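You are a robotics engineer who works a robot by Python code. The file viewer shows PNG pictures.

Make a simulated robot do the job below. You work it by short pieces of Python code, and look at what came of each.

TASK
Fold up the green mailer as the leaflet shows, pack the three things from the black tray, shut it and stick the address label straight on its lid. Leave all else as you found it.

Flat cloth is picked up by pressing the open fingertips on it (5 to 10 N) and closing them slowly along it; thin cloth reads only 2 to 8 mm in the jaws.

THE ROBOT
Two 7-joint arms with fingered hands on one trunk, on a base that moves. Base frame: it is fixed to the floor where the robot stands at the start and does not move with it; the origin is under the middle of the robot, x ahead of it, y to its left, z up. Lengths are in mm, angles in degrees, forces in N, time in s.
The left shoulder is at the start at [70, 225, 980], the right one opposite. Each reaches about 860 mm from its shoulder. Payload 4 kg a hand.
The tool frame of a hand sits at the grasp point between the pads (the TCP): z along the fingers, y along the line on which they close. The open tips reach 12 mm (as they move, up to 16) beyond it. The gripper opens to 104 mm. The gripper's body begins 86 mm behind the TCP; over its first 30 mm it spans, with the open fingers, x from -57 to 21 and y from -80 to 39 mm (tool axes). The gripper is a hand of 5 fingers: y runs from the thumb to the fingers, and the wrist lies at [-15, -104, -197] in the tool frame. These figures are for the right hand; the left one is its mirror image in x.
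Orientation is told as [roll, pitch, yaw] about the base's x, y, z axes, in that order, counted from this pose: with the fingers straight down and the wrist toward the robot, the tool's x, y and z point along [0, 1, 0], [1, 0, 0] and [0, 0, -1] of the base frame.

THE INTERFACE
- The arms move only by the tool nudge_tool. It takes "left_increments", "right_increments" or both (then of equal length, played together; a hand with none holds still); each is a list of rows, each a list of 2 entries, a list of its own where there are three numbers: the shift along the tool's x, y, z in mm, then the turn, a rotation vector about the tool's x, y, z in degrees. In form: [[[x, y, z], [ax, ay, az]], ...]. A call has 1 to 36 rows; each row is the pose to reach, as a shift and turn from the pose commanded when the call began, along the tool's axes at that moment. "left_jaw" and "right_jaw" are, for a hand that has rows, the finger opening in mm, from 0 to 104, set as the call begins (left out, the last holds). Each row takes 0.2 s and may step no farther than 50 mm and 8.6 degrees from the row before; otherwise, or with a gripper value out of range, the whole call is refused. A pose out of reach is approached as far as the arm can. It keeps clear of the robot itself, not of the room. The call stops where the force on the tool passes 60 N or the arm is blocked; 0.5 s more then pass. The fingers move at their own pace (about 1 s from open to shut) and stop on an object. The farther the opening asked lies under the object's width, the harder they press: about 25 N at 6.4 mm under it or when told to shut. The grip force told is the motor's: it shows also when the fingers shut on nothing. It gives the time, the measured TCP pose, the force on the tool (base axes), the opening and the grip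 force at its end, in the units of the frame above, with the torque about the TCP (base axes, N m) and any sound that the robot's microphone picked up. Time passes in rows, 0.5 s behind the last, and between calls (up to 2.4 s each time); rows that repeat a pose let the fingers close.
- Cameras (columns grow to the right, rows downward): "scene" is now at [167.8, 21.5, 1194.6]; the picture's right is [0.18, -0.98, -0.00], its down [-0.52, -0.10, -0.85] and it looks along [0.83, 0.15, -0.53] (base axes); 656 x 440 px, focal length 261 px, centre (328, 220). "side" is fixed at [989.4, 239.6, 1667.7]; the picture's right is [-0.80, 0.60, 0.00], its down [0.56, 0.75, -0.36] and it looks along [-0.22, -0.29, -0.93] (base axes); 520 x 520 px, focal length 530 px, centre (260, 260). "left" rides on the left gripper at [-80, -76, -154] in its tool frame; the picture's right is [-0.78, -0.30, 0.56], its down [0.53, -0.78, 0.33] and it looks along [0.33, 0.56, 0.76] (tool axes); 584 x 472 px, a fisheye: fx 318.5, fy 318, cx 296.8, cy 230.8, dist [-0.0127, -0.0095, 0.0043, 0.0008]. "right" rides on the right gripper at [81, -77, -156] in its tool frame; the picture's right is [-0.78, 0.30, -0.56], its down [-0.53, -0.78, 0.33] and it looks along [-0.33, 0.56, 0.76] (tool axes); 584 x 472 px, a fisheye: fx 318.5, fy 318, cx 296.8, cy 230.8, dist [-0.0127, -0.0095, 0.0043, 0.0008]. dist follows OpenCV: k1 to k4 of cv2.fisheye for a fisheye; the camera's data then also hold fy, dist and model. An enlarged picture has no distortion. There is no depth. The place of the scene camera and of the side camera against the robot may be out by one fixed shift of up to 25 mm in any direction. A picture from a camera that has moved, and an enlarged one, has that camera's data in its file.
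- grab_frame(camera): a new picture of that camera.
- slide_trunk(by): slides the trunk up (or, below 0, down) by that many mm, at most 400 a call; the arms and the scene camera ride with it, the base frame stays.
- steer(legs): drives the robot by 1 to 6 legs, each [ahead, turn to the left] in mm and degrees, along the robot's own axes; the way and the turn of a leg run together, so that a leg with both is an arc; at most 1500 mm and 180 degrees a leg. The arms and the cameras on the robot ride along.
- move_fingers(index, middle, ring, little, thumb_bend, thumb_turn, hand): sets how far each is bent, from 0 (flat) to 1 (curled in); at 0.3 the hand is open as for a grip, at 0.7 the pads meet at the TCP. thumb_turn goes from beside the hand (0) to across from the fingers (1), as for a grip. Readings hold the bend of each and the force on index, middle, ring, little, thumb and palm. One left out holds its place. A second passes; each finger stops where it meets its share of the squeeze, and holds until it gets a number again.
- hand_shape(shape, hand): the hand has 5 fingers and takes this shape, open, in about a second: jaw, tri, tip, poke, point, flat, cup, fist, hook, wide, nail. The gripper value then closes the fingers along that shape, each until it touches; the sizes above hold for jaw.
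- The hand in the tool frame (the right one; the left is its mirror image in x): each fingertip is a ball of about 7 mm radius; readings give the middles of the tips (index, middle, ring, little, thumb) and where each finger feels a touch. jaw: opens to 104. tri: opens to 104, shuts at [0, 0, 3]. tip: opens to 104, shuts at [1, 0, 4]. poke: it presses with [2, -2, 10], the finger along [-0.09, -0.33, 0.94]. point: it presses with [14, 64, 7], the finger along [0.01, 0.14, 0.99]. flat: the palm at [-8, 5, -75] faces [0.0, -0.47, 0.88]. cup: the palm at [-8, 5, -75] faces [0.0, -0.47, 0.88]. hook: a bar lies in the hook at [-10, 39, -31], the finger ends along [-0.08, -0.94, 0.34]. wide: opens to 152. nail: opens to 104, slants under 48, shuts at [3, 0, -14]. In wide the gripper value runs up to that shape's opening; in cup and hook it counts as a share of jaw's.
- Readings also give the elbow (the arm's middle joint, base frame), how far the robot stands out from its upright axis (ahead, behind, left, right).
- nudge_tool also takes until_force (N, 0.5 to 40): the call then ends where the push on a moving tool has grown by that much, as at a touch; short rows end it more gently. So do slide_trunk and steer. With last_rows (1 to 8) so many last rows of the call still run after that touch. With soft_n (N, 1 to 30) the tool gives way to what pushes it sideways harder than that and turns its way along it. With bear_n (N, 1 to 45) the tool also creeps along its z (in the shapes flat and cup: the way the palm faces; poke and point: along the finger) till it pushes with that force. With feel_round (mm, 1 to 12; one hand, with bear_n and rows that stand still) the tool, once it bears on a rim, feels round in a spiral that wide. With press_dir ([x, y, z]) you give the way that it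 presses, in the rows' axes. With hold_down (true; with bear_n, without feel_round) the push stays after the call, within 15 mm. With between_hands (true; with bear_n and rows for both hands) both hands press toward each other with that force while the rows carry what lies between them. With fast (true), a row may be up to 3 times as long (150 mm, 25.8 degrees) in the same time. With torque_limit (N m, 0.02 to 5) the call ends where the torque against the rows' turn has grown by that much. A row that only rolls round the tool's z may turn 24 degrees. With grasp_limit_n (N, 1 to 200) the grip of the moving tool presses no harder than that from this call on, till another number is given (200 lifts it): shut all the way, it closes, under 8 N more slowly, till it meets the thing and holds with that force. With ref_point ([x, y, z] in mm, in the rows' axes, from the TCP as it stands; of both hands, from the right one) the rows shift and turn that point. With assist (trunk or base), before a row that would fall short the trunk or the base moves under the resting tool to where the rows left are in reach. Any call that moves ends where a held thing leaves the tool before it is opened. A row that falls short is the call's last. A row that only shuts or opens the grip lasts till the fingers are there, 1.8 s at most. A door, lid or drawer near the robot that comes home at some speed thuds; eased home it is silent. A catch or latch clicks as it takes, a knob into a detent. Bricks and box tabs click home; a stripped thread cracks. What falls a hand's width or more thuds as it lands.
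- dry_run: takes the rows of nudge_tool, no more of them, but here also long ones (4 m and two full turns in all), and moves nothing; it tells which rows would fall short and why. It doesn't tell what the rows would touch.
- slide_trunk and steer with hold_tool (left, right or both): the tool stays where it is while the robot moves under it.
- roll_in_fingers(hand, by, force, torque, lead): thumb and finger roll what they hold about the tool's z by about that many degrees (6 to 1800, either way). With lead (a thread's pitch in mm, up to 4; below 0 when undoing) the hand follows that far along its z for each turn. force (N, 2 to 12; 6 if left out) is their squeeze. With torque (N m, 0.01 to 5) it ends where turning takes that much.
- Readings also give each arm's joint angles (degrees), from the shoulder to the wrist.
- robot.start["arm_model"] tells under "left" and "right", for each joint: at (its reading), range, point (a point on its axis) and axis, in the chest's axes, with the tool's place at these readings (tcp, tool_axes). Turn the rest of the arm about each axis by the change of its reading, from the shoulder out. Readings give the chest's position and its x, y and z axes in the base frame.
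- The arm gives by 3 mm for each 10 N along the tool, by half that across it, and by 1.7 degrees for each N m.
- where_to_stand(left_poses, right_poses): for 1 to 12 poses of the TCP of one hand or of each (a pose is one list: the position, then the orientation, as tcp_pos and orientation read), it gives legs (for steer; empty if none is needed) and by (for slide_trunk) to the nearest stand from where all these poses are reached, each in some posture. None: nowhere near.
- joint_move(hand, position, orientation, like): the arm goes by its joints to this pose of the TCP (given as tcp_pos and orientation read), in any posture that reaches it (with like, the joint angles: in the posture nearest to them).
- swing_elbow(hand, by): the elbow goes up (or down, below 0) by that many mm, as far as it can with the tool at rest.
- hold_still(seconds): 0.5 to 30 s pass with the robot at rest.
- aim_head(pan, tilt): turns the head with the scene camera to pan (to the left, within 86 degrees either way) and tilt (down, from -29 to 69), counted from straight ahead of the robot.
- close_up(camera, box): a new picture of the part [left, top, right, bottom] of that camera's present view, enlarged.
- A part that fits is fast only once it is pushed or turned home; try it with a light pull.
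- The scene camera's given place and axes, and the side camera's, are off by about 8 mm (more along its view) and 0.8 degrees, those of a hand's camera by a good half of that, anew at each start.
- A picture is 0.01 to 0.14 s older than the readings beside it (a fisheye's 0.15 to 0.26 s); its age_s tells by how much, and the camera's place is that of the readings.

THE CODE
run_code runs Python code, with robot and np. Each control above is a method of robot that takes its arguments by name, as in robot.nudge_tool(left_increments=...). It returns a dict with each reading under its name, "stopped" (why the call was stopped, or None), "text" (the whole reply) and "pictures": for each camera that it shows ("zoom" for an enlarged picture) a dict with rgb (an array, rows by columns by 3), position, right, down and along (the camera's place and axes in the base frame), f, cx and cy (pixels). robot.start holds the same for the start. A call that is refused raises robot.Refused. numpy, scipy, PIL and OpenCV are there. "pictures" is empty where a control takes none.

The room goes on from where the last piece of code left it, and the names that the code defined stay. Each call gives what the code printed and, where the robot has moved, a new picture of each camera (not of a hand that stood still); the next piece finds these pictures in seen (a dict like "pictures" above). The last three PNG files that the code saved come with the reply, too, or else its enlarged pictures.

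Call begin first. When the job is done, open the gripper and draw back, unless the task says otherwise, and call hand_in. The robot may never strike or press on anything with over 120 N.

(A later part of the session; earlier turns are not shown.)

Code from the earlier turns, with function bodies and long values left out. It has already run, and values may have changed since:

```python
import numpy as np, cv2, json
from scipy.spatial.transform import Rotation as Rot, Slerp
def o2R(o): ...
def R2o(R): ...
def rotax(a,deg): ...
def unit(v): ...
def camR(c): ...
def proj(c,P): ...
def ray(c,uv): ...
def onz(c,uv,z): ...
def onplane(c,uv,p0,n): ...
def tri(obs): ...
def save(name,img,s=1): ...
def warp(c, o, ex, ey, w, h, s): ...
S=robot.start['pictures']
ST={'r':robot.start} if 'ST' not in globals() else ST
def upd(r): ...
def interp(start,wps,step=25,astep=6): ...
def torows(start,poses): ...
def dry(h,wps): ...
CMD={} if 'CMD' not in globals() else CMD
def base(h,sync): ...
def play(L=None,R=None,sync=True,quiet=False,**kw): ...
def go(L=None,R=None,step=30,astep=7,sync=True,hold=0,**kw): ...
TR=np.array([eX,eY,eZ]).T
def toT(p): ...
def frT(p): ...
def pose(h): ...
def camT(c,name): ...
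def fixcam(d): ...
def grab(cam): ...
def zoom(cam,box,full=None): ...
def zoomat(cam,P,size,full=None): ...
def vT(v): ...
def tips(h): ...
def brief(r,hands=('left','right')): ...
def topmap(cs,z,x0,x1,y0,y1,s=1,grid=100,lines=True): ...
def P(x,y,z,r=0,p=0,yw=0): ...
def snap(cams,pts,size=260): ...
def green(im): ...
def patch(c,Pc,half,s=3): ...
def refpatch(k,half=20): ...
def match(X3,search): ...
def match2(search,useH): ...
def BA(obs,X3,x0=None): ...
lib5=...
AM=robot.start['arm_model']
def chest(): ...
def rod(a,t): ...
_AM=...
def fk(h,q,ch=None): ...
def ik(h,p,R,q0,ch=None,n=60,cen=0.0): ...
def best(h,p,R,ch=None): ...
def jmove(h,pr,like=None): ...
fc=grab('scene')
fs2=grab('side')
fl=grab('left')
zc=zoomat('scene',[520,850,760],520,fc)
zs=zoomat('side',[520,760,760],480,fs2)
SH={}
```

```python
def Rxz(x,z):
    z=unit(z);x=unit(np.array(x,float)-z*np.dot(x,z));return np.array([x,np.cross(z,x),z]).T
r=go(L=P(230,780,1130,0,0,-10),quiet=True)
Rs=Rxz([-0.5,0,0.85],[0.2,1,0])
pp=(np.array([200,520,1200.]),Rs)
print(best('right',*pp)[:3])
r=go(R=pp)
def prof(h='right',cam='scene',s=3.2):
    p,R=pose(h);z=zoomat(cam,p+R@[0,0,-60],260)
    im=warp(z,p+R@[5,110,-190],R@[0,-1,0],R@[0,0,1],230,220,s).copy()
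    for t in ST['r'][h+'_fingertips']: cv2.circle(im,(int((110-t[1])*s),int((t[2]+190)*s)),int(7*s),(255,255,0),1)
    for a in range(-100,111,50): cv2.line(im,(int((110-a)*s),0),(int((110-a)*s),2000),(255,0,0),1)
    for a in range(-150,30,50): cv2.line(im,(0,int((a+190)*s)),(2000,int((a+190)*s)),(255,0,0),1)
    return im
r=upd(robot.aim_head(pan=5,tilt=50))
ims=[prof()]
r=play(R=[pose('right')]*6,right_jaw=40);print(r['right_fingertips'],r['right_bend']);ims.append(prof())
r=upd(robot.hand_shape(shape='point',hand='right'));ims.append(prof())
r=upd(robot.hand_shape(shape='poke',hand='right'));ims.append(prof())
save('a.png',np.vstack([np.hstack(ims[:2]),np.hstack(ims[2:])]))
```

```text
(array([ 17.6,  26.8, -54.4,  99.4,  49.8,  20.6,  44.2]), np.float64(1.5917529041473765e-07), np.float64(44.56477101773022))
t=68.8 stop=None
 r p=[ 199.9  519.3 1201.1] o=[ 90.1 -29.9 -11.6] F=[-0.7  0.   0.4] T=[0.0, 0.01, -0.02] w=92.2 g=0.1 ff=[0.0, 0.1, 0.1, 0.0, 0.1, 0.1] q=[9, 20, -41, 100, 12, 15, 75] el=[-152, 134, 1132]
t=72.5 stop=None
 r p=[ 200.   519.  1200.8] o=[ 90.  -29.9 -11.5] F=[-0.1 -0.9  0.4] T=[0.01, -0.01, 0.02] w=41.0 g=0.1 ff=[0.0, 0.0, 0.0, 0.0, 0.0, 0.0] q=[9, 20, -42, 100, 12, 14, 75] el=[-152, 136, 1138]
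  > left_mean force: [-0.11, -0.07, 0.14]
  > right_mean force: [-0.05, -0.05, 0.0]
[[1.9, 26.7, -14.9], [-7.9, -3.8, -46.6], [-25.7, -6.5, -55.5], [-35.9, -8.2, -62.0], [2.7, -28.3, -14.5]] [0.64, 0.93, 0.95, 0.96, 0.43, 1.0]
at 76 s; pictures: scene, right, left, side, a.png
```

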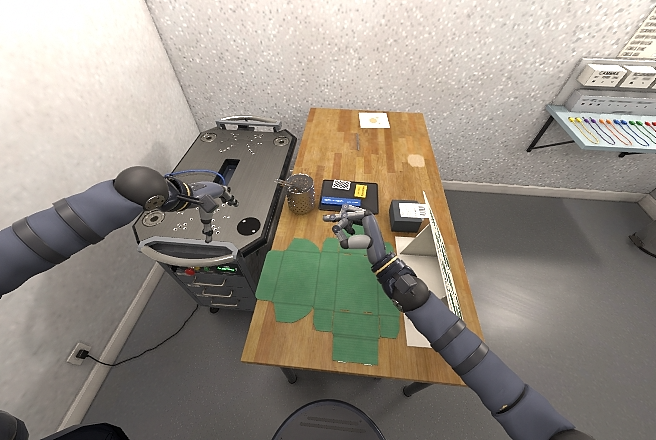

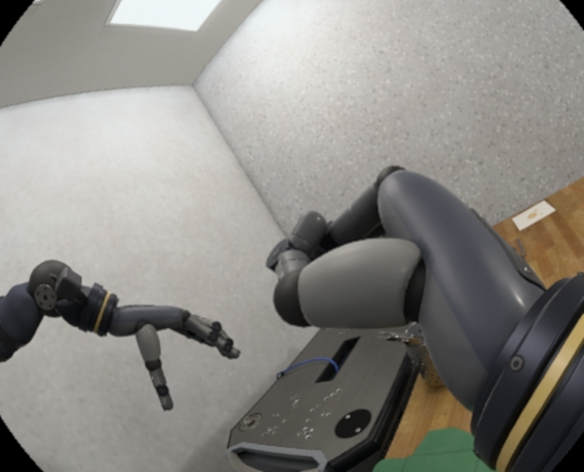

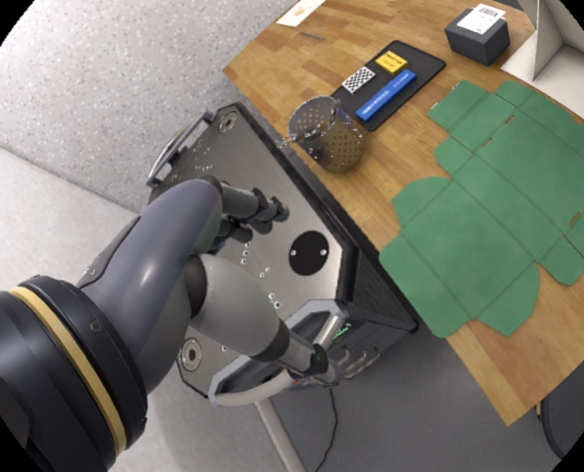

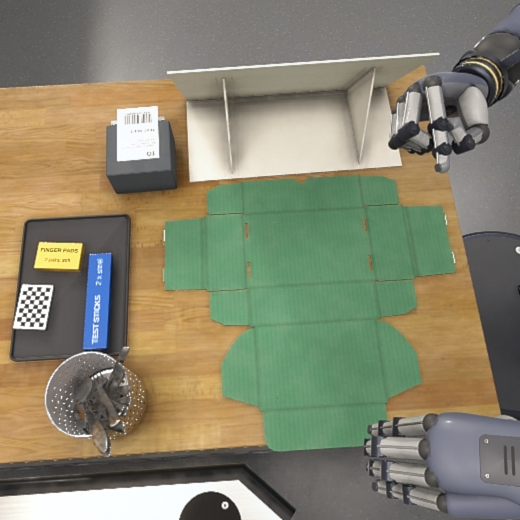

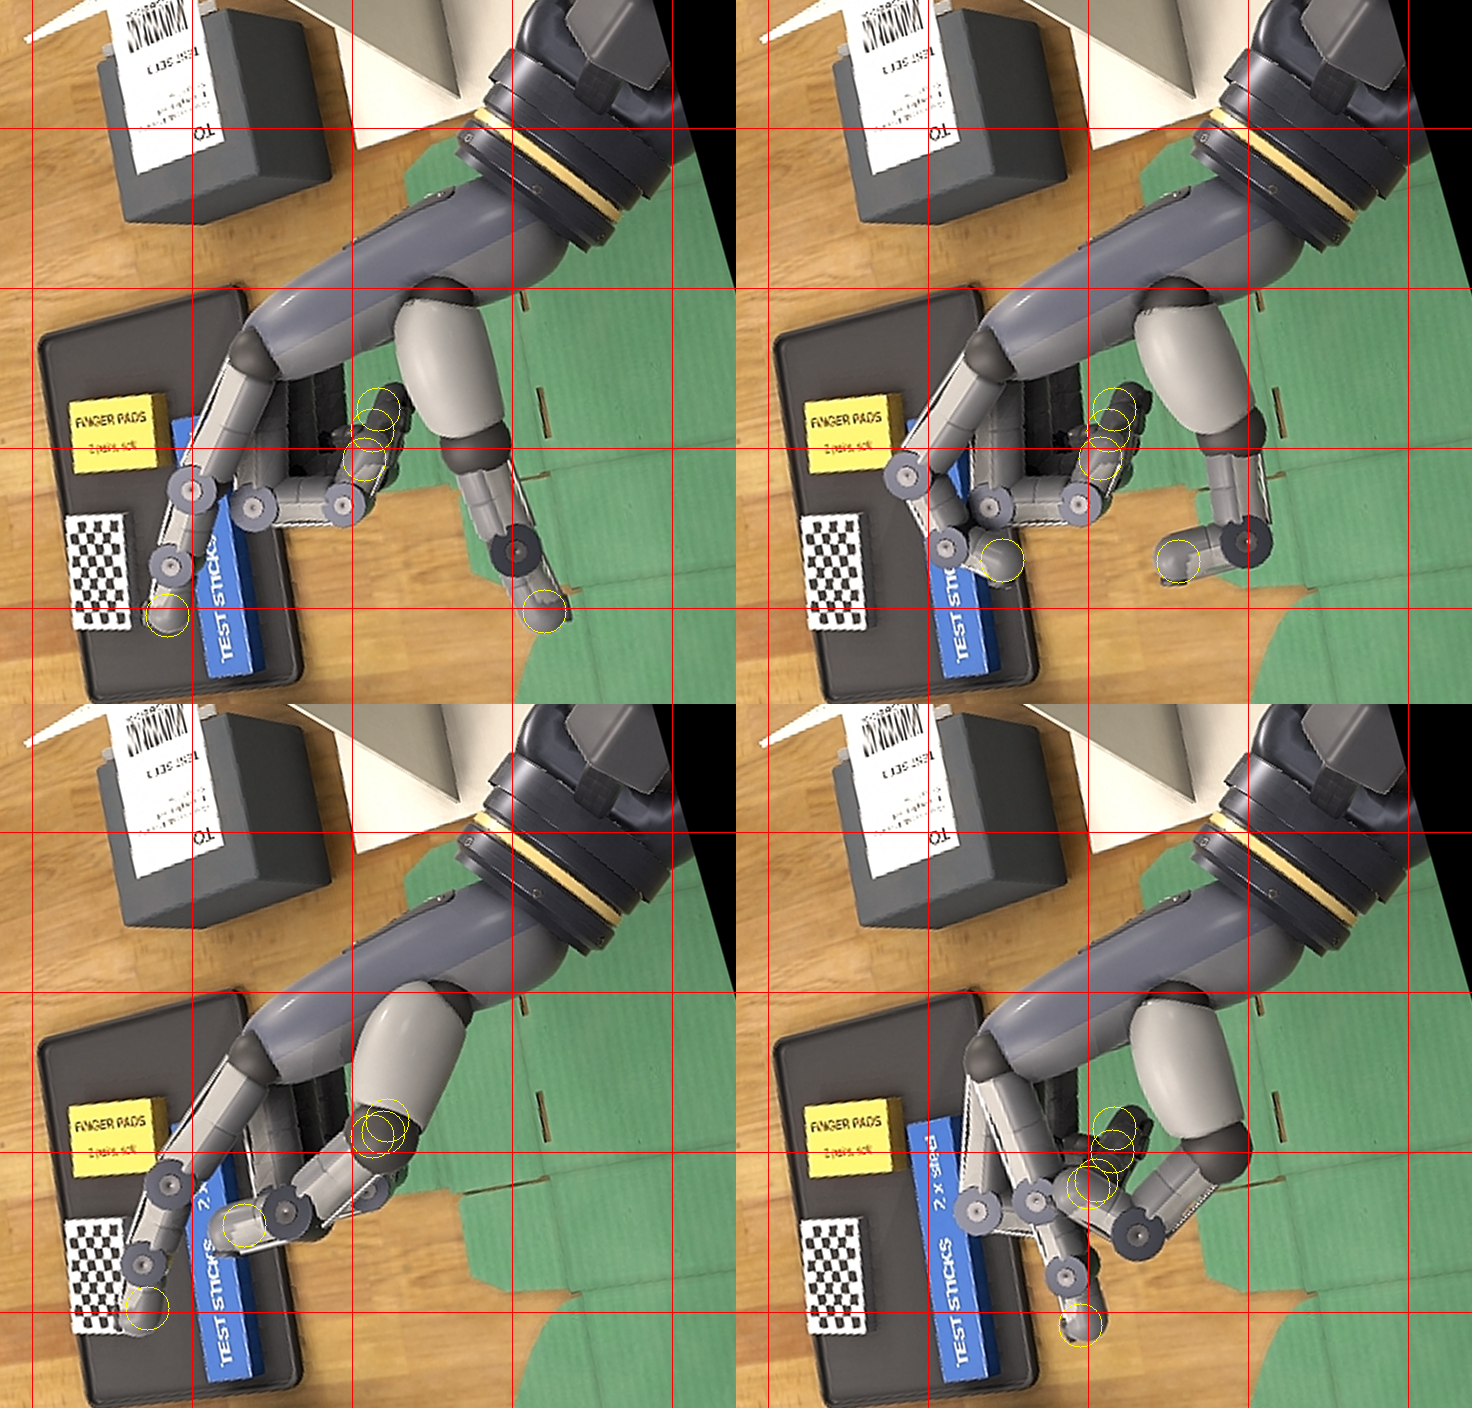

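```python
r=go(R=P(200,350,1200,0,0,10),L=P(200,680,1200,0,0,-10),quiet=True)
r=upd(robot.hand_shape(shape='jaw',hand='right'))
hd=r['robot x, y, heading'][2]
r=upd(robot.steer(legs=[[0,90-33.4-hd],[110,0],[0,-90]]));brief(r)
print(chest()[0],r['robot x, y, heading'])
r=upd(robot.hand_shape(shape='flat',hand='left'));print(r['left_fingertips'])
Rs=Rxz([0.5,0,-0.85],[0.2,-1,0])
r=go(R=P(200,330,1200,0,0,0),L=(np.array([200,640,1200.]),Rs))
r=upd(robot.aim_head(pan=0,tilt=50))
save('a.png',prof('left'))
```

```text
t=88.7 stop=None
 l p=[ 199.3  783.7 1199.1] o=[  0.2   0.3 -10.2] F=[-0.8  0.3 -1.1] T=[0.01, 0.01, 0.0] w=103.7 g=0.0 ff=[0.0, 0.1, 0.0, 0.0, 0.0, 0.0] q=[44, 55, -45, 126, 46, -82, 45] el=[-78, 1060, 1309]
 r p=[ 200.3  458.3 1199.4] o=[ 0.2 -0.1  9.7] F=[ 0.6 -0.1  0.3] T=[-0.01, 0.03, -0.02] w=101.1 g=0.0 ff=[0.1, 0.0, 0.0, 0.0, 0.0, 0.0] q=[56, 41, -61, 125, 38, -90, 60] el=[5, 142, 1305]
[-290.9  568.8 1444.6] [292.0, 444.3, -33.1]
[[-10.7, 91.3, -20.5], [11.4, 103.1, -16.3], [32.6, 95.1, -20.6], [54.1, 73.0, -33.3], [-48.0, 52.1, -44.1]]
t=92.8 stop=None
 l p=[ 199.7  640.4 1200.7] o=[-90.2 -29.9  11.4] F=[-0.3 -0.4  0.1] T=[-0.0, -0.01, 0.03] w=0.0 g=0.0 ff=[0.0, 0.0, 0.0, 0.0, 0.0, 0.1] q=[25, 49, -64, 102, 53, 35, 58] el=[-121, 1033, 1240]
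 r p=[ 197.7  330.2 1200.5] o=[ 0.3 -0.1  0.1] F=[ 0.2 -0.5 -0.1] T=[0.02, 0.01, 0.01] w=101.1 g=0.1 ff=[0.0, 0.1, 0.0, 0.0, 0.1, 0.0] q=[49, 61, -52, 128, 44, -81, 58] el=[-80, 60, 1342]
at 94 s; pictures: scene, right, left, side, a.png
```

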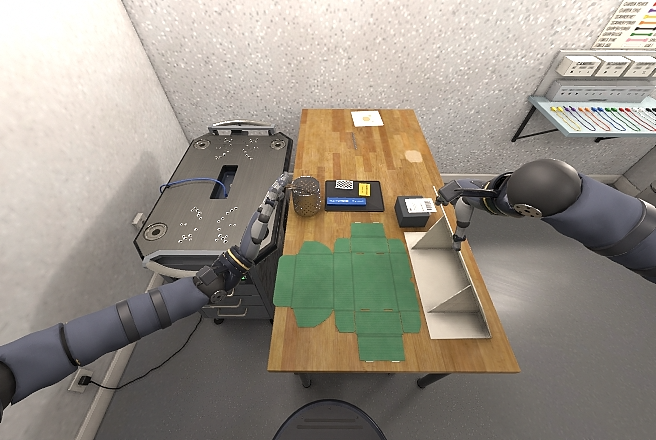

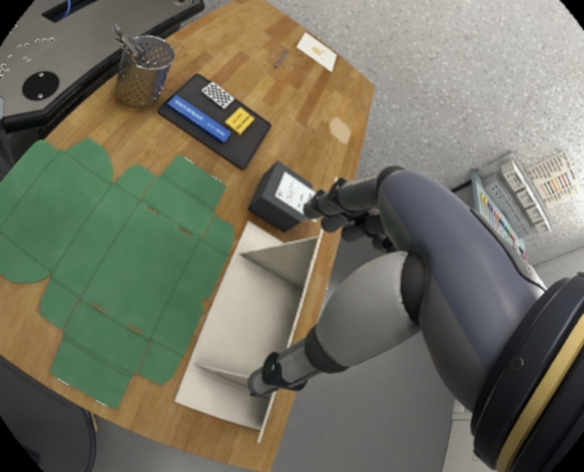

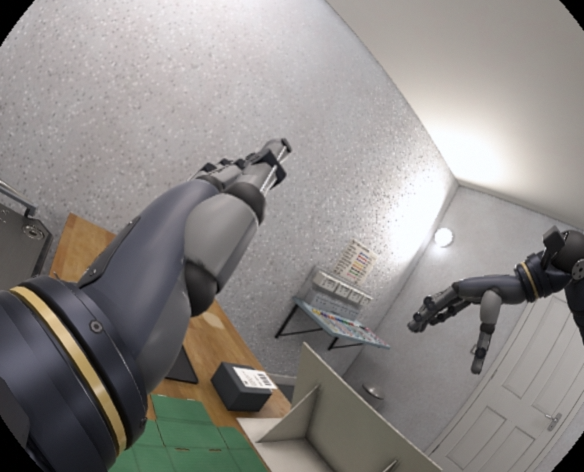

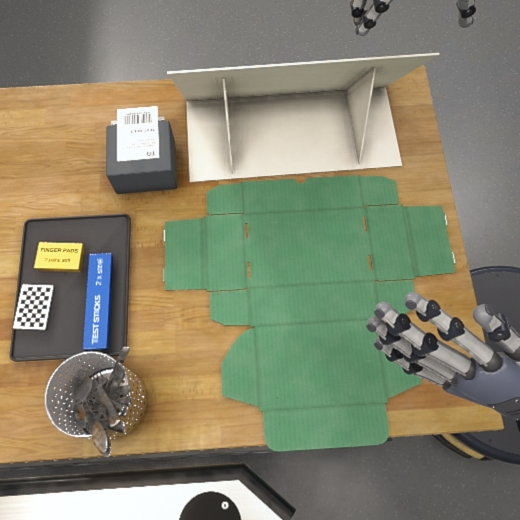

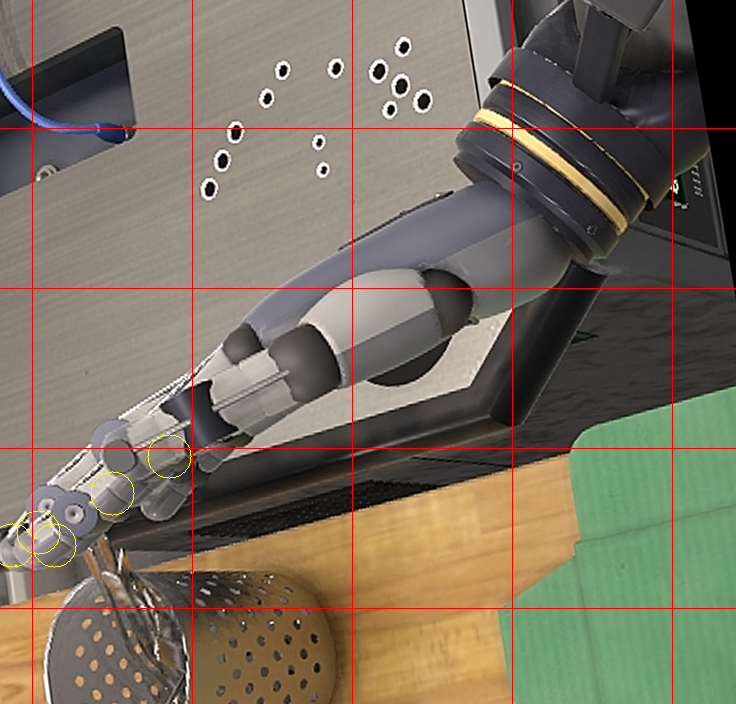

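```python
lib6 = r'''
ZT=750.0; TH=1.8
BL,BW,WH=118.3,74.4,71.2
def Hm(R=np.eye(3),t=(0,0,0)):
    M=np.eye(4);M[:3,:3]=R;M[:3,3]=t;return M
def ap(M,p): return np.array(p,float)@M[:3,:3].T+M[:3,3]
def sym(l): return l+[(-a,b) for a,b in l[::-1]]
# child frame: x along hinge, y outward, z = inner face
def child(t,yaw): return Hm(rotax([0,0,1],yaw),t)
PAN={'base':(None,None,[(-BL,-BW),(BL,-BW),(BL,BW),(-BL,BW)])}
PAN['fw']=('base',child((0,-BW,0),180),sym([(115.3,0),(115.3,71),(10.5,71),(7.4,63.6),(0.1,60.5)]))
PAN['bw']=('base',child((0,BW,0),0),sym([(115.3,0),(115.3,71.4)]))
ear=[(2,0),(2,65),(6,69.3),(52,69.3),(65,44),(68.3,0)]
for nm,w,sg in (('eBP','bw',1),('eBM','bw',-1),('eFP','fw',-1),('eFM','fw',1)):
    PAN[nm]=(w,child((115.3*sg,0,0),-90*sg),[(-a*sg,b) for a,b in ear])
for nm,sg in (('P',1),('M',-1)):
    PAN['s'+nm]=('base',child((BL*sg,0,0),-90*sg),sym([(74.4,0),(75.5,5),(75.5,71.5)]))
    PAN['t'+nm]=('s'+nm,child((0,71.5,0),0),sym([(71.5,0),(71.5,6.3)]))
    PAN['i'+nm]=('t'+nm,child((0,6.3,0),0),sym([(71.5,0),(68.3,69),(53,69),(51.5,71.7),(27,71.7),(25.5,69)]))
PAN['lid']=('bw',child((0,71.4,0),0),sym([(107.3,0),(107.3,144.7)]))
PAN['tuck']=('lid',child((0,144.7,0),0),sym([(102.3,0),(102.3,42),(100,52),(94,60),(80,64.5)]))
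dust=[(3,0),(7,15),(20,32),(40,48),(63,61.3),(116,61.3),(137.5,0)]
for nm,sg in (('dP',1),('dM',-1)): PAN[nm]=('lid',child((107.3*sg,0,0),-90*sg),[(-a*sg,b) for a,b in dust])
BOX={'x':289.1,'y':417.5,'yaw':0.28,**{k:0.0 for k in PAN if k!='base'}} if 'BOX' not in globals() else BOX
def frames(B=None,**kw):
    B={**(B or BOX),**kw}
    F={'base':Hm(rotax([0,0,1],B['yaw'])@rotax([1,0,0],B.get('rx',0)+1e-9)@rotax([0,1,0],B.get('ry',0)+1e-9),(B['x'],B['y'],ZT+TH/2+B.get('dz',0)))}
    for k,(par,M,poly) in PAN.items():
        if par: F[k]=F[par]@M@Hm(rod(np.array([1.,0,0]),np.radians(B[k])))
    return F
def pt(k,a,b,c=0,B=None,**kw): return ap(frames(B,**kw)[k],[a,b,c])
def polys(B=None,**kw):
    F=frames(B,**kw);return {k:ap(F[k],[(a,b,0) for a,b in PAN[k][2]]) for k in PAN}
def drawbox(c,s=1,B=None,only=None,im=None,col=(255,0,255),**kw):
    if im is None: im=cv2.resize(np.ascontiguousarray(c['rgb']),None,fx=s,fy=s,interpolation=cv2.INTER_CUBIC)
    for k,pl in polys(B,**kw).items():
        if only and k not in only: continue
        pl=np.vstack([pl,pl[:1]]);d=np.vstack([np.linspace(pl[i],pl[i+1],8) for i in range(len(pl)-1)])
        if ((d-c['position'])@c['along']).min()<10: continue
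        cv2.polylines(im,[np.round((proj(c,d)*s-0.5)*16).astype(np.int32)],False,col,1,cv2.LINE_AA,4)
    return im
def chain(pts,rs,n=4):
    out=[]
    for i in range(len(pts)-1):
        for t in np.linspace(0,1,n+1): out.append(list(np.array(pts[i],float)*(1-t)+np.array(pts[i+1],float)*t)+[rs[i]*(1-t)+rs[i+1]*t])
    return out
MCP=[(9,31,-79),(-11,34,-76),(-28,31,-79),(-45,24,-84)]
def fingerchain(m,tip):
    m=np.array(m,float);tip=np.array(tip,float);d=tip[1:]-m[1:];L=np.linalg.norm(d);bst=None
    for a in np.radians(np.arange(0,110,3.)):
        v=np.array([[45,0],[45+25*np.cos(a),25*np.sin(a)],[45+25*np.cos(a)+17*np.cos(1.8*a),25*np.sin(a)+17*np.sin(1.8*a)]])
        e=abs(np.linalg.norm(v[2])-L)
        if bst is None or e<bst[0]: bst=(e,v)
    v=bst[1];an=np.arctan2(d[1],d[0])-np.arctan2(v[2,1],v[2,0]);v=v@np.array([[np.cos(an),np.sin(an)],[-np.sin(an),np.cos(an)]])
    return [m]+[np.r_[m[0]+(tip[0]-m[0])*f,m[1:]+v[i]] for i,f in ((0,.5),(1,.8))]+[tip]
def handsph(h,ft=None):
    ft=np.array(ft if ft is not None else ST['r'][h+'_fingertips'],float).copy()
    if h=='left': ft[:,0]*=-1
    S={'wrist':[[-15,-104,-197,50],[-15,-62,-143,31],[-15,-80,-168,33]],'cam':[[81,-77,-156,12],[88,-88,-171,26],[50,-85,-172,14]]}
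    S['palm']=sum([chain([(x*0.6-8,-45,-120),m],[15,11]) for x,m in zip((9,-11,-28,-45),MCP)],[])
    for i,n in enumerate(('index','middle','ring','little')): S[n]=chain(fingerchain(MCP[i],ft[i]),[9,8,8,7],3)
    b=np.array([12,-27,-97.]);d=ft[4]-b;L=np.linalg.norm(d);o=np.array([0,-1,0.3]);o=unit(o-d*np.dot(o,d)/L**2);bow=np.sqrt(max(0,104**2-L**2))*0.42
    S['thumb']=chain([b,b+d*0.42+o*bow*0.9,b+d*0.82+o*bow*0.8,ft[4]],[14,13,9,7],3)
    nm=sum([[k]*len(v) for k,v in S.items()],[]);A=np.array(sum(S.values(),[]),float)
    if h=='left': A[:,0]*=-1
    return A,np.array(nm)
def dbox(Pn,lo,hi):
    d=np.maximum(np.maximum(np.array(lo)-Pn,Pn-np.array(hi)),0);return np.linalg.norm(d,axis=1)
def dpoly(Pn,M,poly):
    q=(Pn-M[:3,3])@M[:3,:3];pl=np.array(poly,float);d=np.full(len(q),1e9);ins=np.zeros(len(q),bool)
    for i in range(len(pl)):
        a,b=pl[i],pl[(i+1)%len(pl)];e=b-a;t=np.clip((q[:,:2]-a)@e/(e@e),0,1)
        d=np.minimum(d,np.linalg.norm(q[:,:2]-a-t[:,None]*e,axis=1))
        if a[1]!=b[1]: ins^=((a[1]>q[:,1])!=(b[1]>q[:,1]))&(q[:,0]<a[0]+(q[:,1]-a[1])*e[0]/e[1])
    return np.hypot(np.where(ins,0,d),q[:,2])
_ex=unit([418,14,0]);_ey=unit(np.array([91.4,217.4,1018.5])-np.array([97,58,751.]));_ey=unit(_ey-_ex*(_ey@_ex))
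MLEAF=Hm(np.array([_ex,_ey,np.cross(_ex,_ey)]).T,(95,58,751))
def obst(Pn):
    return {'table':dbox(Pn,(-4,12,715),(1510,760,ZT)),
     'leaf':np.minimum(dpoly(Pn,MLEAF,[(0,0),(420,0),(420,315),(0,315)]),np.minimum(dbox(Pn,(90,58,750),(508,264,755)),np.minimum(*[dpoly(Pn,Hm(np.array([[0,1,0],[0,0,1],[1,0,0]]).T,(x,0,0)),[(60,751),(250,751),(205,985)]) for x in (172,425)]))),
     'cart':np.minimum(np.maximum(dbox(Pn,(340,790,0),(1300,1400,780)),(1205-Pn[:,0]-Pn[:,1])/1.414),dbox(Pn,(270,845,740),(390,1300,835))),
     'cup':dbox(Pn,(580,610,750),(720,780,930)),'printer':dbox(Pn,(530,90,750),(660,280,850))}
def check(h,poses,ft=None,Bs=None,skip=(),q0=None,ch=None,verbose=True,thr=25,bthr=6):
    A,nm=handsph(h,ft);q=np.array(q0 if q0 is not None else ST['r'][h+'_joint angles'],float);out={};mm=(99,0,None);emax=(0,0)
    for i,(p,R) in enumerate(poses):
        q,e,m,pts=ik(h,p,R,q,ch,n=25,cen=0.2)
        if m<mm[0]: mm=(m,i,np.round(q).astype(int).tolist())
        if e>emax[0]: emax=(e,i)
        arm=np.array(chain([pts[1],pts[3],pts[5]],[58,52,45],8))
        W=np.vstack([p+A[:,:3]@R.T,arm[:,:3]]);rr=np.r_[A[:,3],arm[:,3]];n2=np.r_[nm,['arm']*len(arm)]
        ds=obst(W)
        if Bs is not False:
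            F=frames(Bs[i] if isinstance(Bs,list) else Bs)
            for k in PAN:
                if k not in skip: ds[k]=dpoly(W,F[k],PAN[k][2])-TH/2
        for k,d in ds.items():
            d=d-rr
            for part in set(n2[d<(bthr if k in PAN else thr)]):
                v=d[n2==part].min()
                if (k,part) not in out or v<out[k,part][0]: out[k,part]=(v,i)
    if verbose:
        print(h,'rows',len(poses),'min joint margin %.0f at %d'%mm[:2],mm[2],'ik err %.1f at %d'%emax)
        print('  '+'; '.join('%s-%s %.0f@%d'%(k[0],k[1],v[0],v[1]) for k,v in sorted(out.items())))
    return out
def hands_gap(Lp,Rp,fl=None,fr=None):
    A,n=handsph('left',fl);B_,m=handsph('right',fr);bst=(1e9,)
    for i in range(max(len(Lp),len(Rp))):
        a=Lp[min(i,len(Lp)-1)];b=Rp[min(i,len(Rp)-1)]
        D=np.linalg.norm((a[0]+A[:,:3]@a[1].T)[:,None]-(b[0]+B_[:,:3]@b[1].T)[None],axis=2)-A[:,3][:,None]-B_[:,3][None]
        u,v=np.unravel_index(D.argmin(),D.shape)
        if D.min()<bst[0]: bst=(round(D.min()),i,str(n[u]),str(m[v]))
    return bst
def at(tipt,pos,R): return (np.array(pos,float)-R@np.array(tipt,float),R)
'''
open('lib6.py','w').write(lib6);exec(lib6)
r=go(L=P(200,760,1150,0,0,-20),quiet=True)
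c=zoomat('scene',[290,520,752],560);save('a.png',drawbox(c,1.6))
chn=(chest()[0]+[0,0,-170],chest()[1])
path=interp(P(200,330,1030),[P(200,440,950,0,0,10),P(260,440,760,0,0,10)])
check('right',path,ch=chn)
```

```text
right rows 14 min joint margin 17 at 0 [53, 59, -59, 127, 42, -80, 60] ik err 0.0 at 5
  base-index -3@13; base-middle -3@13; base-ring 0@13; base-thumb -1@13; leaf-arm 23@11; table-index -1@13; table-little 20@13; table-middle -2@13; table-ring 2@13; table-thumb 1@13
at 97 s; pictures: scene, left, side, a.png
```

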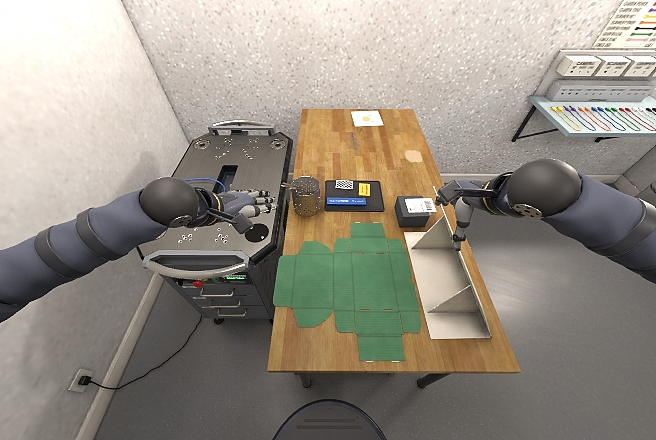

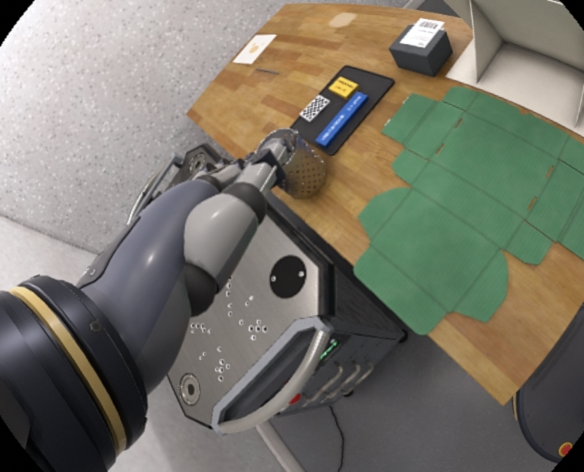

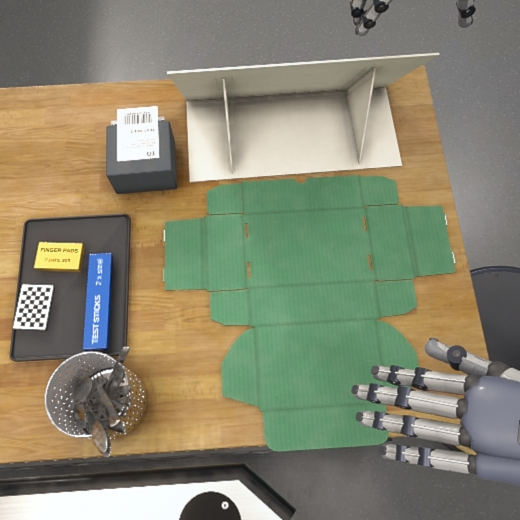

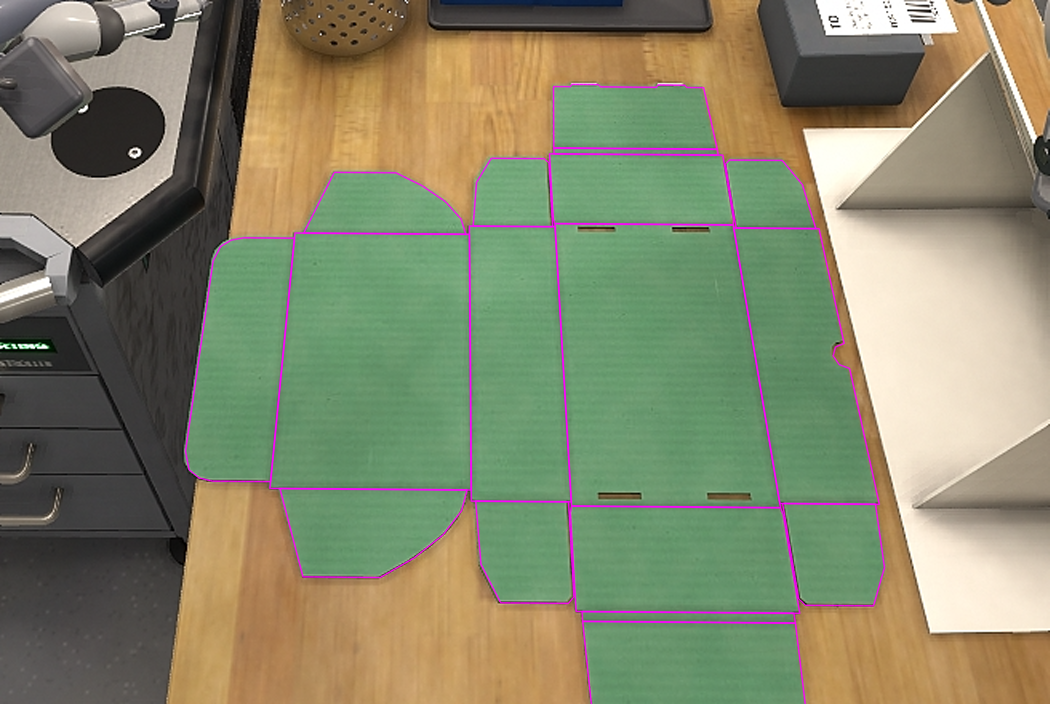

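```python
r=go(R=P(220,465,1130,0,0,0),L=P(200,800,1150,0,0,-20),quiet=True)
r=upd(robot.slide_trunk(by=-125));print(chest()[0])
path=interp(pose('right'),[P(240,465,900),P(250,465,785)])
check('right',path)
r=play(R=path[:-3])
check('right',path[-3:],thr=60)
```

```text
[-291.1  567.9 1318.6]
right rows 10 min joint margin 30 at 0 [51, 36, -70, 114, 25, -85, 70] ik err 0.0 at 2
  table-index 24@9; table-middle 24@9
t=102.5 stop=None
 r p=[242.4 466.5 852.6] o=[-0.2  0.1  0.1] F=[-0.4 -0.1  0.5] T=[-0.01, 0.04, 0.01] w=101.1 g=0.0 ff=[0.0, 0.0, 0.0, 0.0, 0.1, 0.0] q=[40, 31, -72, 95, 13, -67, 69] el=[-27, 193, 1097]
right rows 3 min joint margin 48 at 2 [33, 25, -67, 82, 6, -58, 66] ik err 0.0 at 0
  leaf-arm 53@0; table-index 24@2; table-little 45@2; table-middle 24@2; table-ring 27@2; table-thumb 26@2
at 102 s; pictures: scene, right, left, side
```

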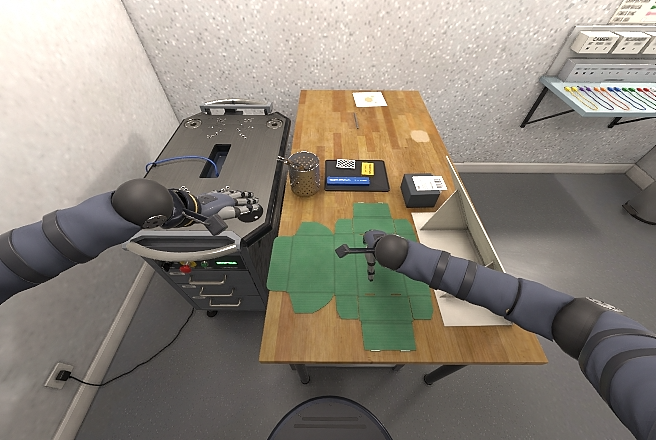

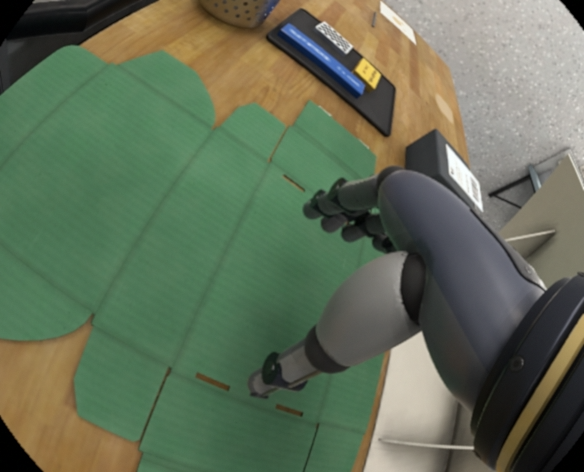

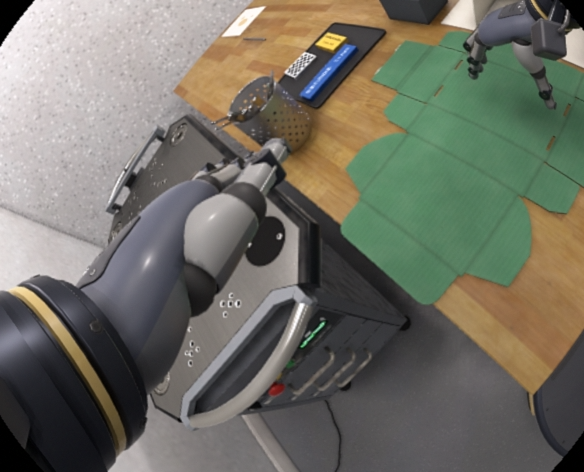

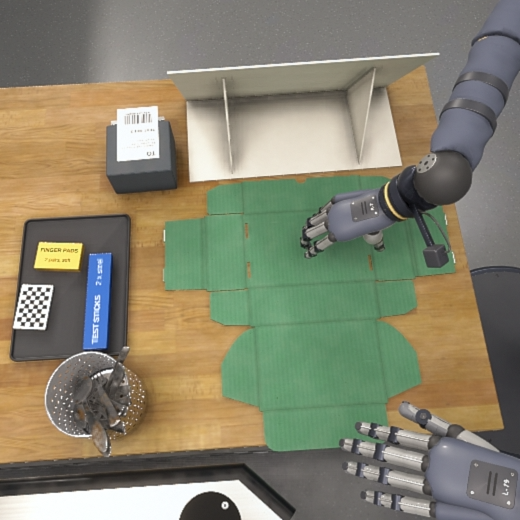

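```python
r=go(R=P(265,455,780),quiet=True)
r=go(R=P(265,455,750),step=2,until_force=3)
print(tips('right'))
r=upd(robot.hold_still(seconds=0.6));brief(r,['right']);print(tips('right'));print(r['text'])
```

```text
t=106.4 stop=stopped in row 11 (right hand): the force on the tool changed by as much as was asked; the commanded pose now lies on the row's line, as far along as the tool got
 r p=[267.4 455.  764.3] o=[-0.1 -0.2  0.2] F=[-0.1 -0.7  2. ] T=[0.02, -0.1, 0.0] w=101.4 g=0.0 ff=[0.1, 2.5, 0.0, 0.1, 0.0, 0.1] q=[37, 25, -73, 75, 8, -52, 69] el=[-30, 223, 1077]
  > right_touch: [-, [-8.1, 61.6, 11.4], -, -, -]
  > stopped in row 11 (right hand): the force on the tool changed by as much as was asked; the commanded pose now lies on the row's line, as far along as the tool got
[[326.1 460.7 760.6]
 [326.2 443.8 760. ]
 [326.1 428.8 763.8]
 [321.5 412.8 782. ]
 [207.2 454.7 761.8]]
t=107.0 stop=None
 r p=[266.5 453.6 764.2] o=[-0.1 -0.2  0.2] F=[-0.6  0.7  3.3] T=[-0.01, -0.15, -0.02] w=101.4 g=0.2 ff=[0.0, 2.4, 0.0, 0.0, 0.0, 0.1] q=[37, 25, -73, 75, 8, -52, 69] el=[-30, 223, 1074]
  > left_mean force: [0.28, 0.13, -0.31]
  > right_mean force: [-0.66, 0.83, 2.37]
  > right_touch: [-, [-9.5, 61.7, 11.7], -, -, -]
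[[325.2 459.3 760.5]
 [325.6 444.  760.6]
 [325.2 427.4 763.7]
 [320.6 411.3 781.9]
 [206.3 453.3 761.7]]
time_s: 107.0
left_tcp_pos: [834.9, 371.6, 1024.0]
left_orientation: [0.3, -0.1, -53.5]
left_force: [-0.8, -1.0, 0.9]
left_mean force: [0.28, 0.13, -0.31]
left_ft_torque: [-0.02, -0.02, 0.01]
left_gripper_width: 0.0
left_grasp_force: 0.1
left_shape: flat
left_bend: [0.01, 0.0, 0.0, 0.01, 0.7, 0.0]
left_finger forces: [0.1, 0.0, 0.0, 0.0, 0.0, 0.0]
left_fingertips: [[-11.2, 94.5, -21.2], [10.1, 106.1, -19.5], [32.4, 98.1, -23.7], [55.0, 74.8, -35.8], [-40.2, 56.9, -47.3]]
left_joint angles: [44.9, 63.4, -56.4, 121.6, 48.8, -61.9, 36.2]
left_elbow: [740.2, 771.5, 1211.3]
right_tcp_pos: [699.2, 43.0, 764.2]
right_orientation: [-0.1, -0.2, -33.2]
right_force: [-0.1, 0.9, 3.3]
right_mean force: [-0.66, 0.83, 2.37]
right_ft_torque: [-0.09, -0.12, -0.02]
right_gripper_width: 101.4
right_grasp_force: 0.2
right_shape: jaw
right_bend: [0.31, 0.3, 0.3, 0.34, 0.3, 0.97]
right_finger forces: [0.0, 2.4, 0.0, 0.0, 0.0, 0.1]
right_fingertips: [[5.5, 58.7, 3.9], [-9.8, 59.0, 3.8], [-26.4, 58.6, 0.8], [-42.5, 54.0, -17.4], [-0.1, -60.2, 2.3]]
right_touch: [-, [-9.5, 61.7, 11.7], -, -, -]
right_joint angles: [36.8, 24.8, -73.1, 75.1, 8.3, -51.7, 69.4]
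right_elbow: [324.9, 13.9, 1074.2]
trunk travel left (down, up): [-815.0, 125.0]
robot x, y, heading: [292.0, 444.3, -33.0]
stands out: [632.0, 270.0, 589.0, 423.0]
chest position: [296.4, 445.6, 1318.2]
chest axes: [[0.8384, -0.5451, 0.0003], [0.5451, 0.8384, -0.0001], [-0.0002, 0.0003, 1.0]]
head pan, tilt: [0.0, 50.0]
at 107 s; pictures: scene, right, side
```

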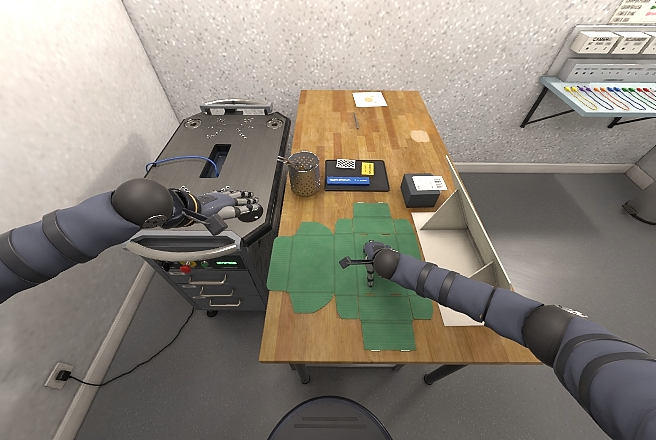

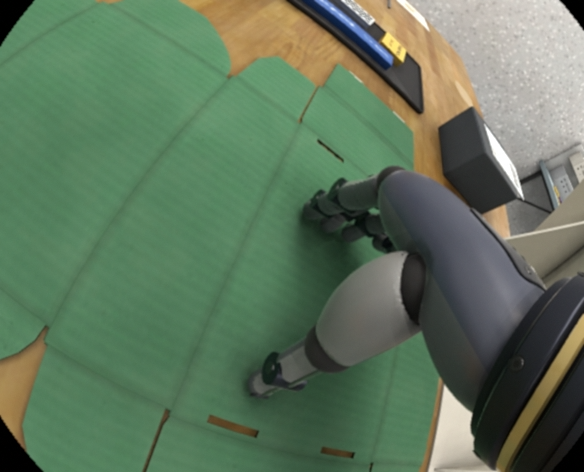

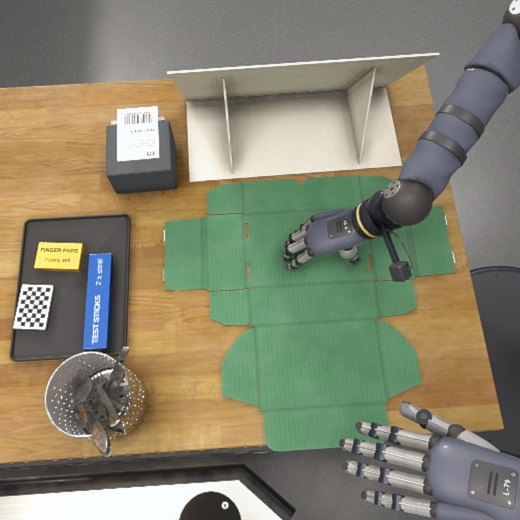

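```python
ZT=750.7
def rel(h,d,rz=0):
    p,R=CMD[h];return (p+np.array(d,float),rotax([0,0,1],rz+1e-9)@R)
CMD['right']=(np.array([266.5,454.5,764.2]),o2R([0,0,0.2]))
r=go(R=rel('right',[0,0,-3.5]),step=1.5,sync=False,hold=3)
r=go(R=rel('right',[-50,40,0]),step=5,sync=False,hold=2)
c=zoomat('side',[240,540,752],600);save('a.png',drawbox(c,2,x=239.1,y=457.5))
```

```text
t=108.4 stop=None
 r p=[267.3 455.6 764.6] o=[-0.2 -0.7  0.3] F=[-1.1 -0.7  5.8] T=[0.0, -0.35, -0.01] w=101.4 g=0.0 ff=[0.1, 5.6, 0.0, 0.0, 0.0, 0.0] q=[36, 25, -73, 75, 8, -51, 70] el=[-29, 226, 1075]
  > left_mean force: [0.02, 0.12, -0.19]
  > right_mean force: [-0.65, 0.84, 5.9]
  > right_touch: [-, [-9.5, 62.8, 11.9], -, -, -]
t=111.7 stop=None
 r p=[218.9 494.4 764.3] o=[ 0.  -0.9 -0.3] F=[ 1.  -1.9  5.9] T=[-0.1, -0.36, -0.09] w=101.3 g=0.2 ff=[0.1, 5.7, 0.1, 0.0, 0.0, 0.1] q=[32, 23, -73, 82, 0, -59, 75] el=[-51, 234, 1056]
  > left_mean force: [-0.04, 0.04, 0.26]
  > right_mean force: [0.09, -2.53, 6.04]
  > right_touch: [-, [-10.0, 61.2, 10.6], -, -, -]
at 112 s; pictures: scene, right, side, a.png
```

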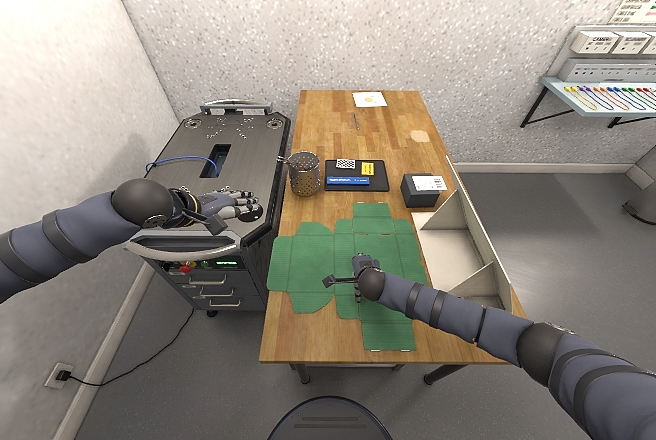

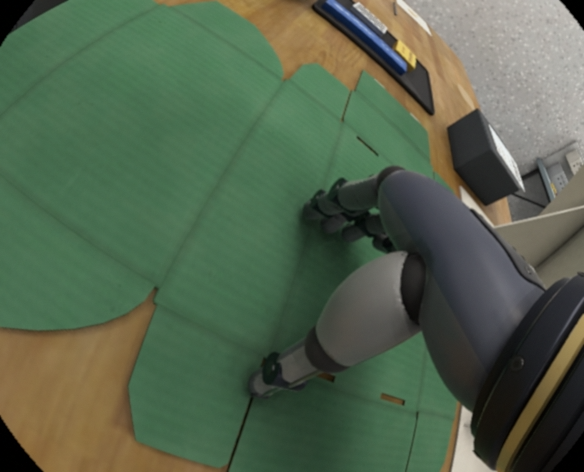

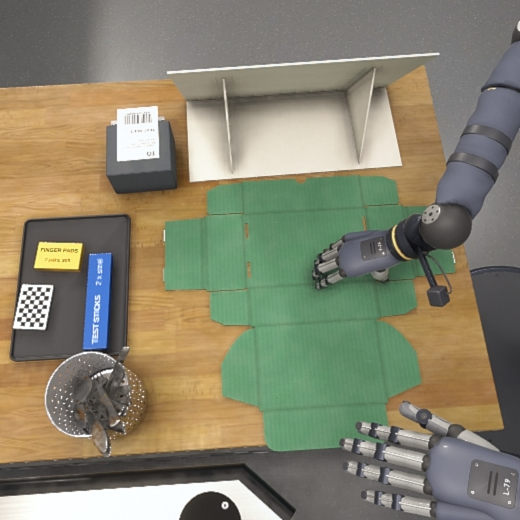

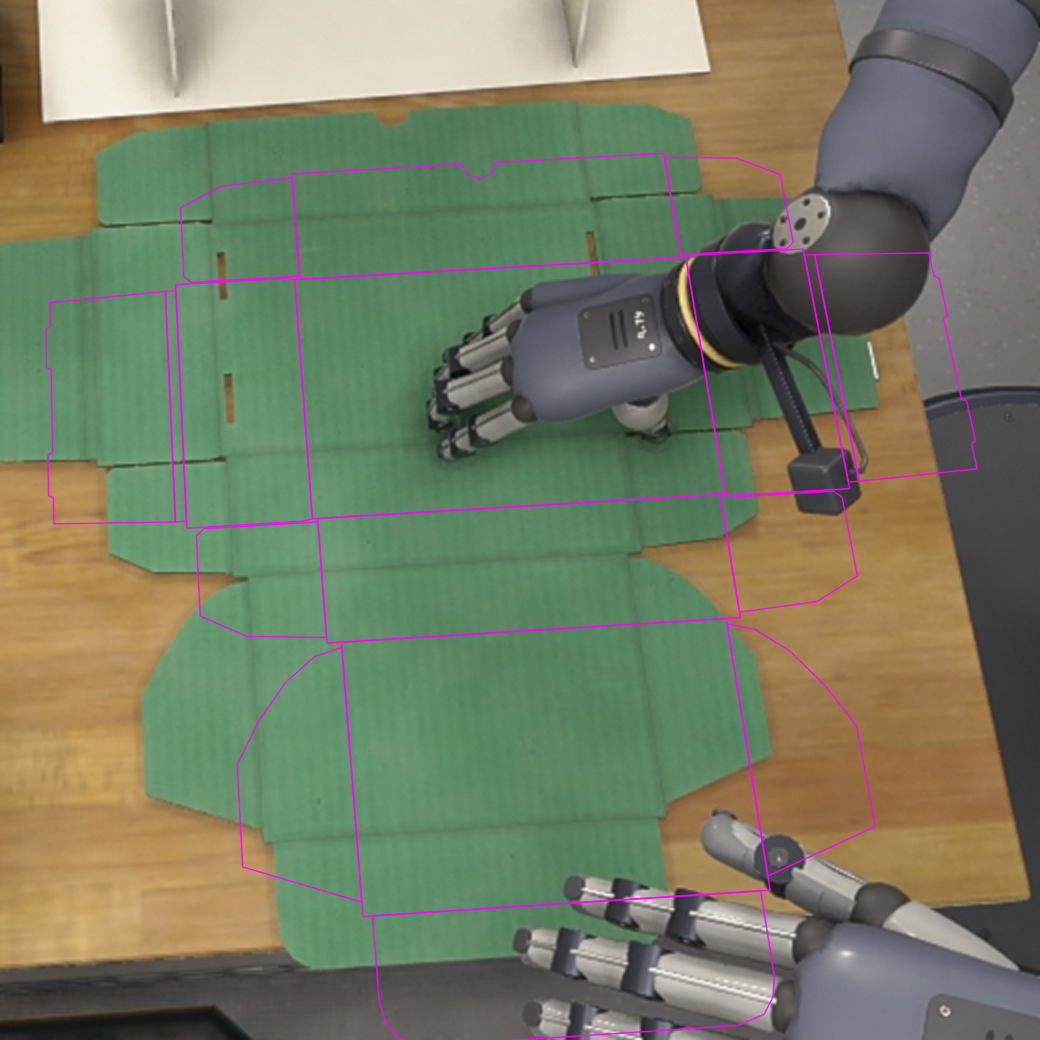

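```python
r=go(R=P(280,450,800),quiet=True)
r=upd(robot.hand_shape(shape='wide',hand='right'));print(r['right_fingertips'],r['right_gripper_width'])
r=play(R=[pose('right')]*5,right_jaw=140,quiet=True);print(r['right_fingertips'],r['right_gripper_width'])
ft=np.array(r['right_fingertips'])
def levelR(h,R):
    # tilt R a little so that thumb, index and middle tips lie level
    ft=np.array(ST['r'][h+'_fingertips']);v=R@((ft[0]+ft[1])/2-ft[4]);w=R@(ft[0]-ft[1])
    a=np.degrees(np.arcsin(v[2]/np.linalg.norm(v)));return rotax(np.cross(v,[0,0,1]),-a)@R
Rl=levelR('right',o2R([0,0,0]));print(R2o(Rl))
low=(ft@Rl.T)[:,2].min()-7;print(low)
r=go(R=(np.array([285,450,752.5-low+8]),Rl),quiet=True)
r=go(R=(np.array([285,450,752.5-low-8]),Rl),step=2,until_force=6)
```

```text
[[6.1, 82.6, -14.0], [-11.2, 81.1, -11.8], [-28.0, 78.9, -13.4], [-43.5, 72.5, -30.8], [0.5, -82.6, -14.4]] 150.7
[[6.0, 77.4, -9.0], [-10.8, 76.9, -7.9], [-26.7, 78.0, -10.5], [-43.4, 73.8, -33.2], [0.7, -78.0, -9.0]] 141.4
[-0.  -0.2  0. ]
1.173211696153123
t=118.3 stop=stopped in row 8 (right hand): the force on the tool changed by as much as was asked; the commanded pose now lies on the row's line, as far along as the tool got
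 r p=[285.4 450.2 751.1] o=[-0.1 -0.3 -0.3] F=[ 0.1 -0.3  1.6] T=[-0.01, -0.14, -0.01] w=140.7 g=0.0 ff=[0.1, 1.7, 0.0, 0.0, 0.3, 0.0] q=[38, 22, -72, 68, 9, -48, 68] el=[-25, 238, 1078]
  > right_touch: [-, [-9.4, 81.8, -0.9], -, -, -]
  > stopped in row 8 (right hand): the force on the tool changed by as much as was asked; the commanded pose now lies on the row's line, as far along as the tool got
at 118 s; pictures: scene, right, side
```

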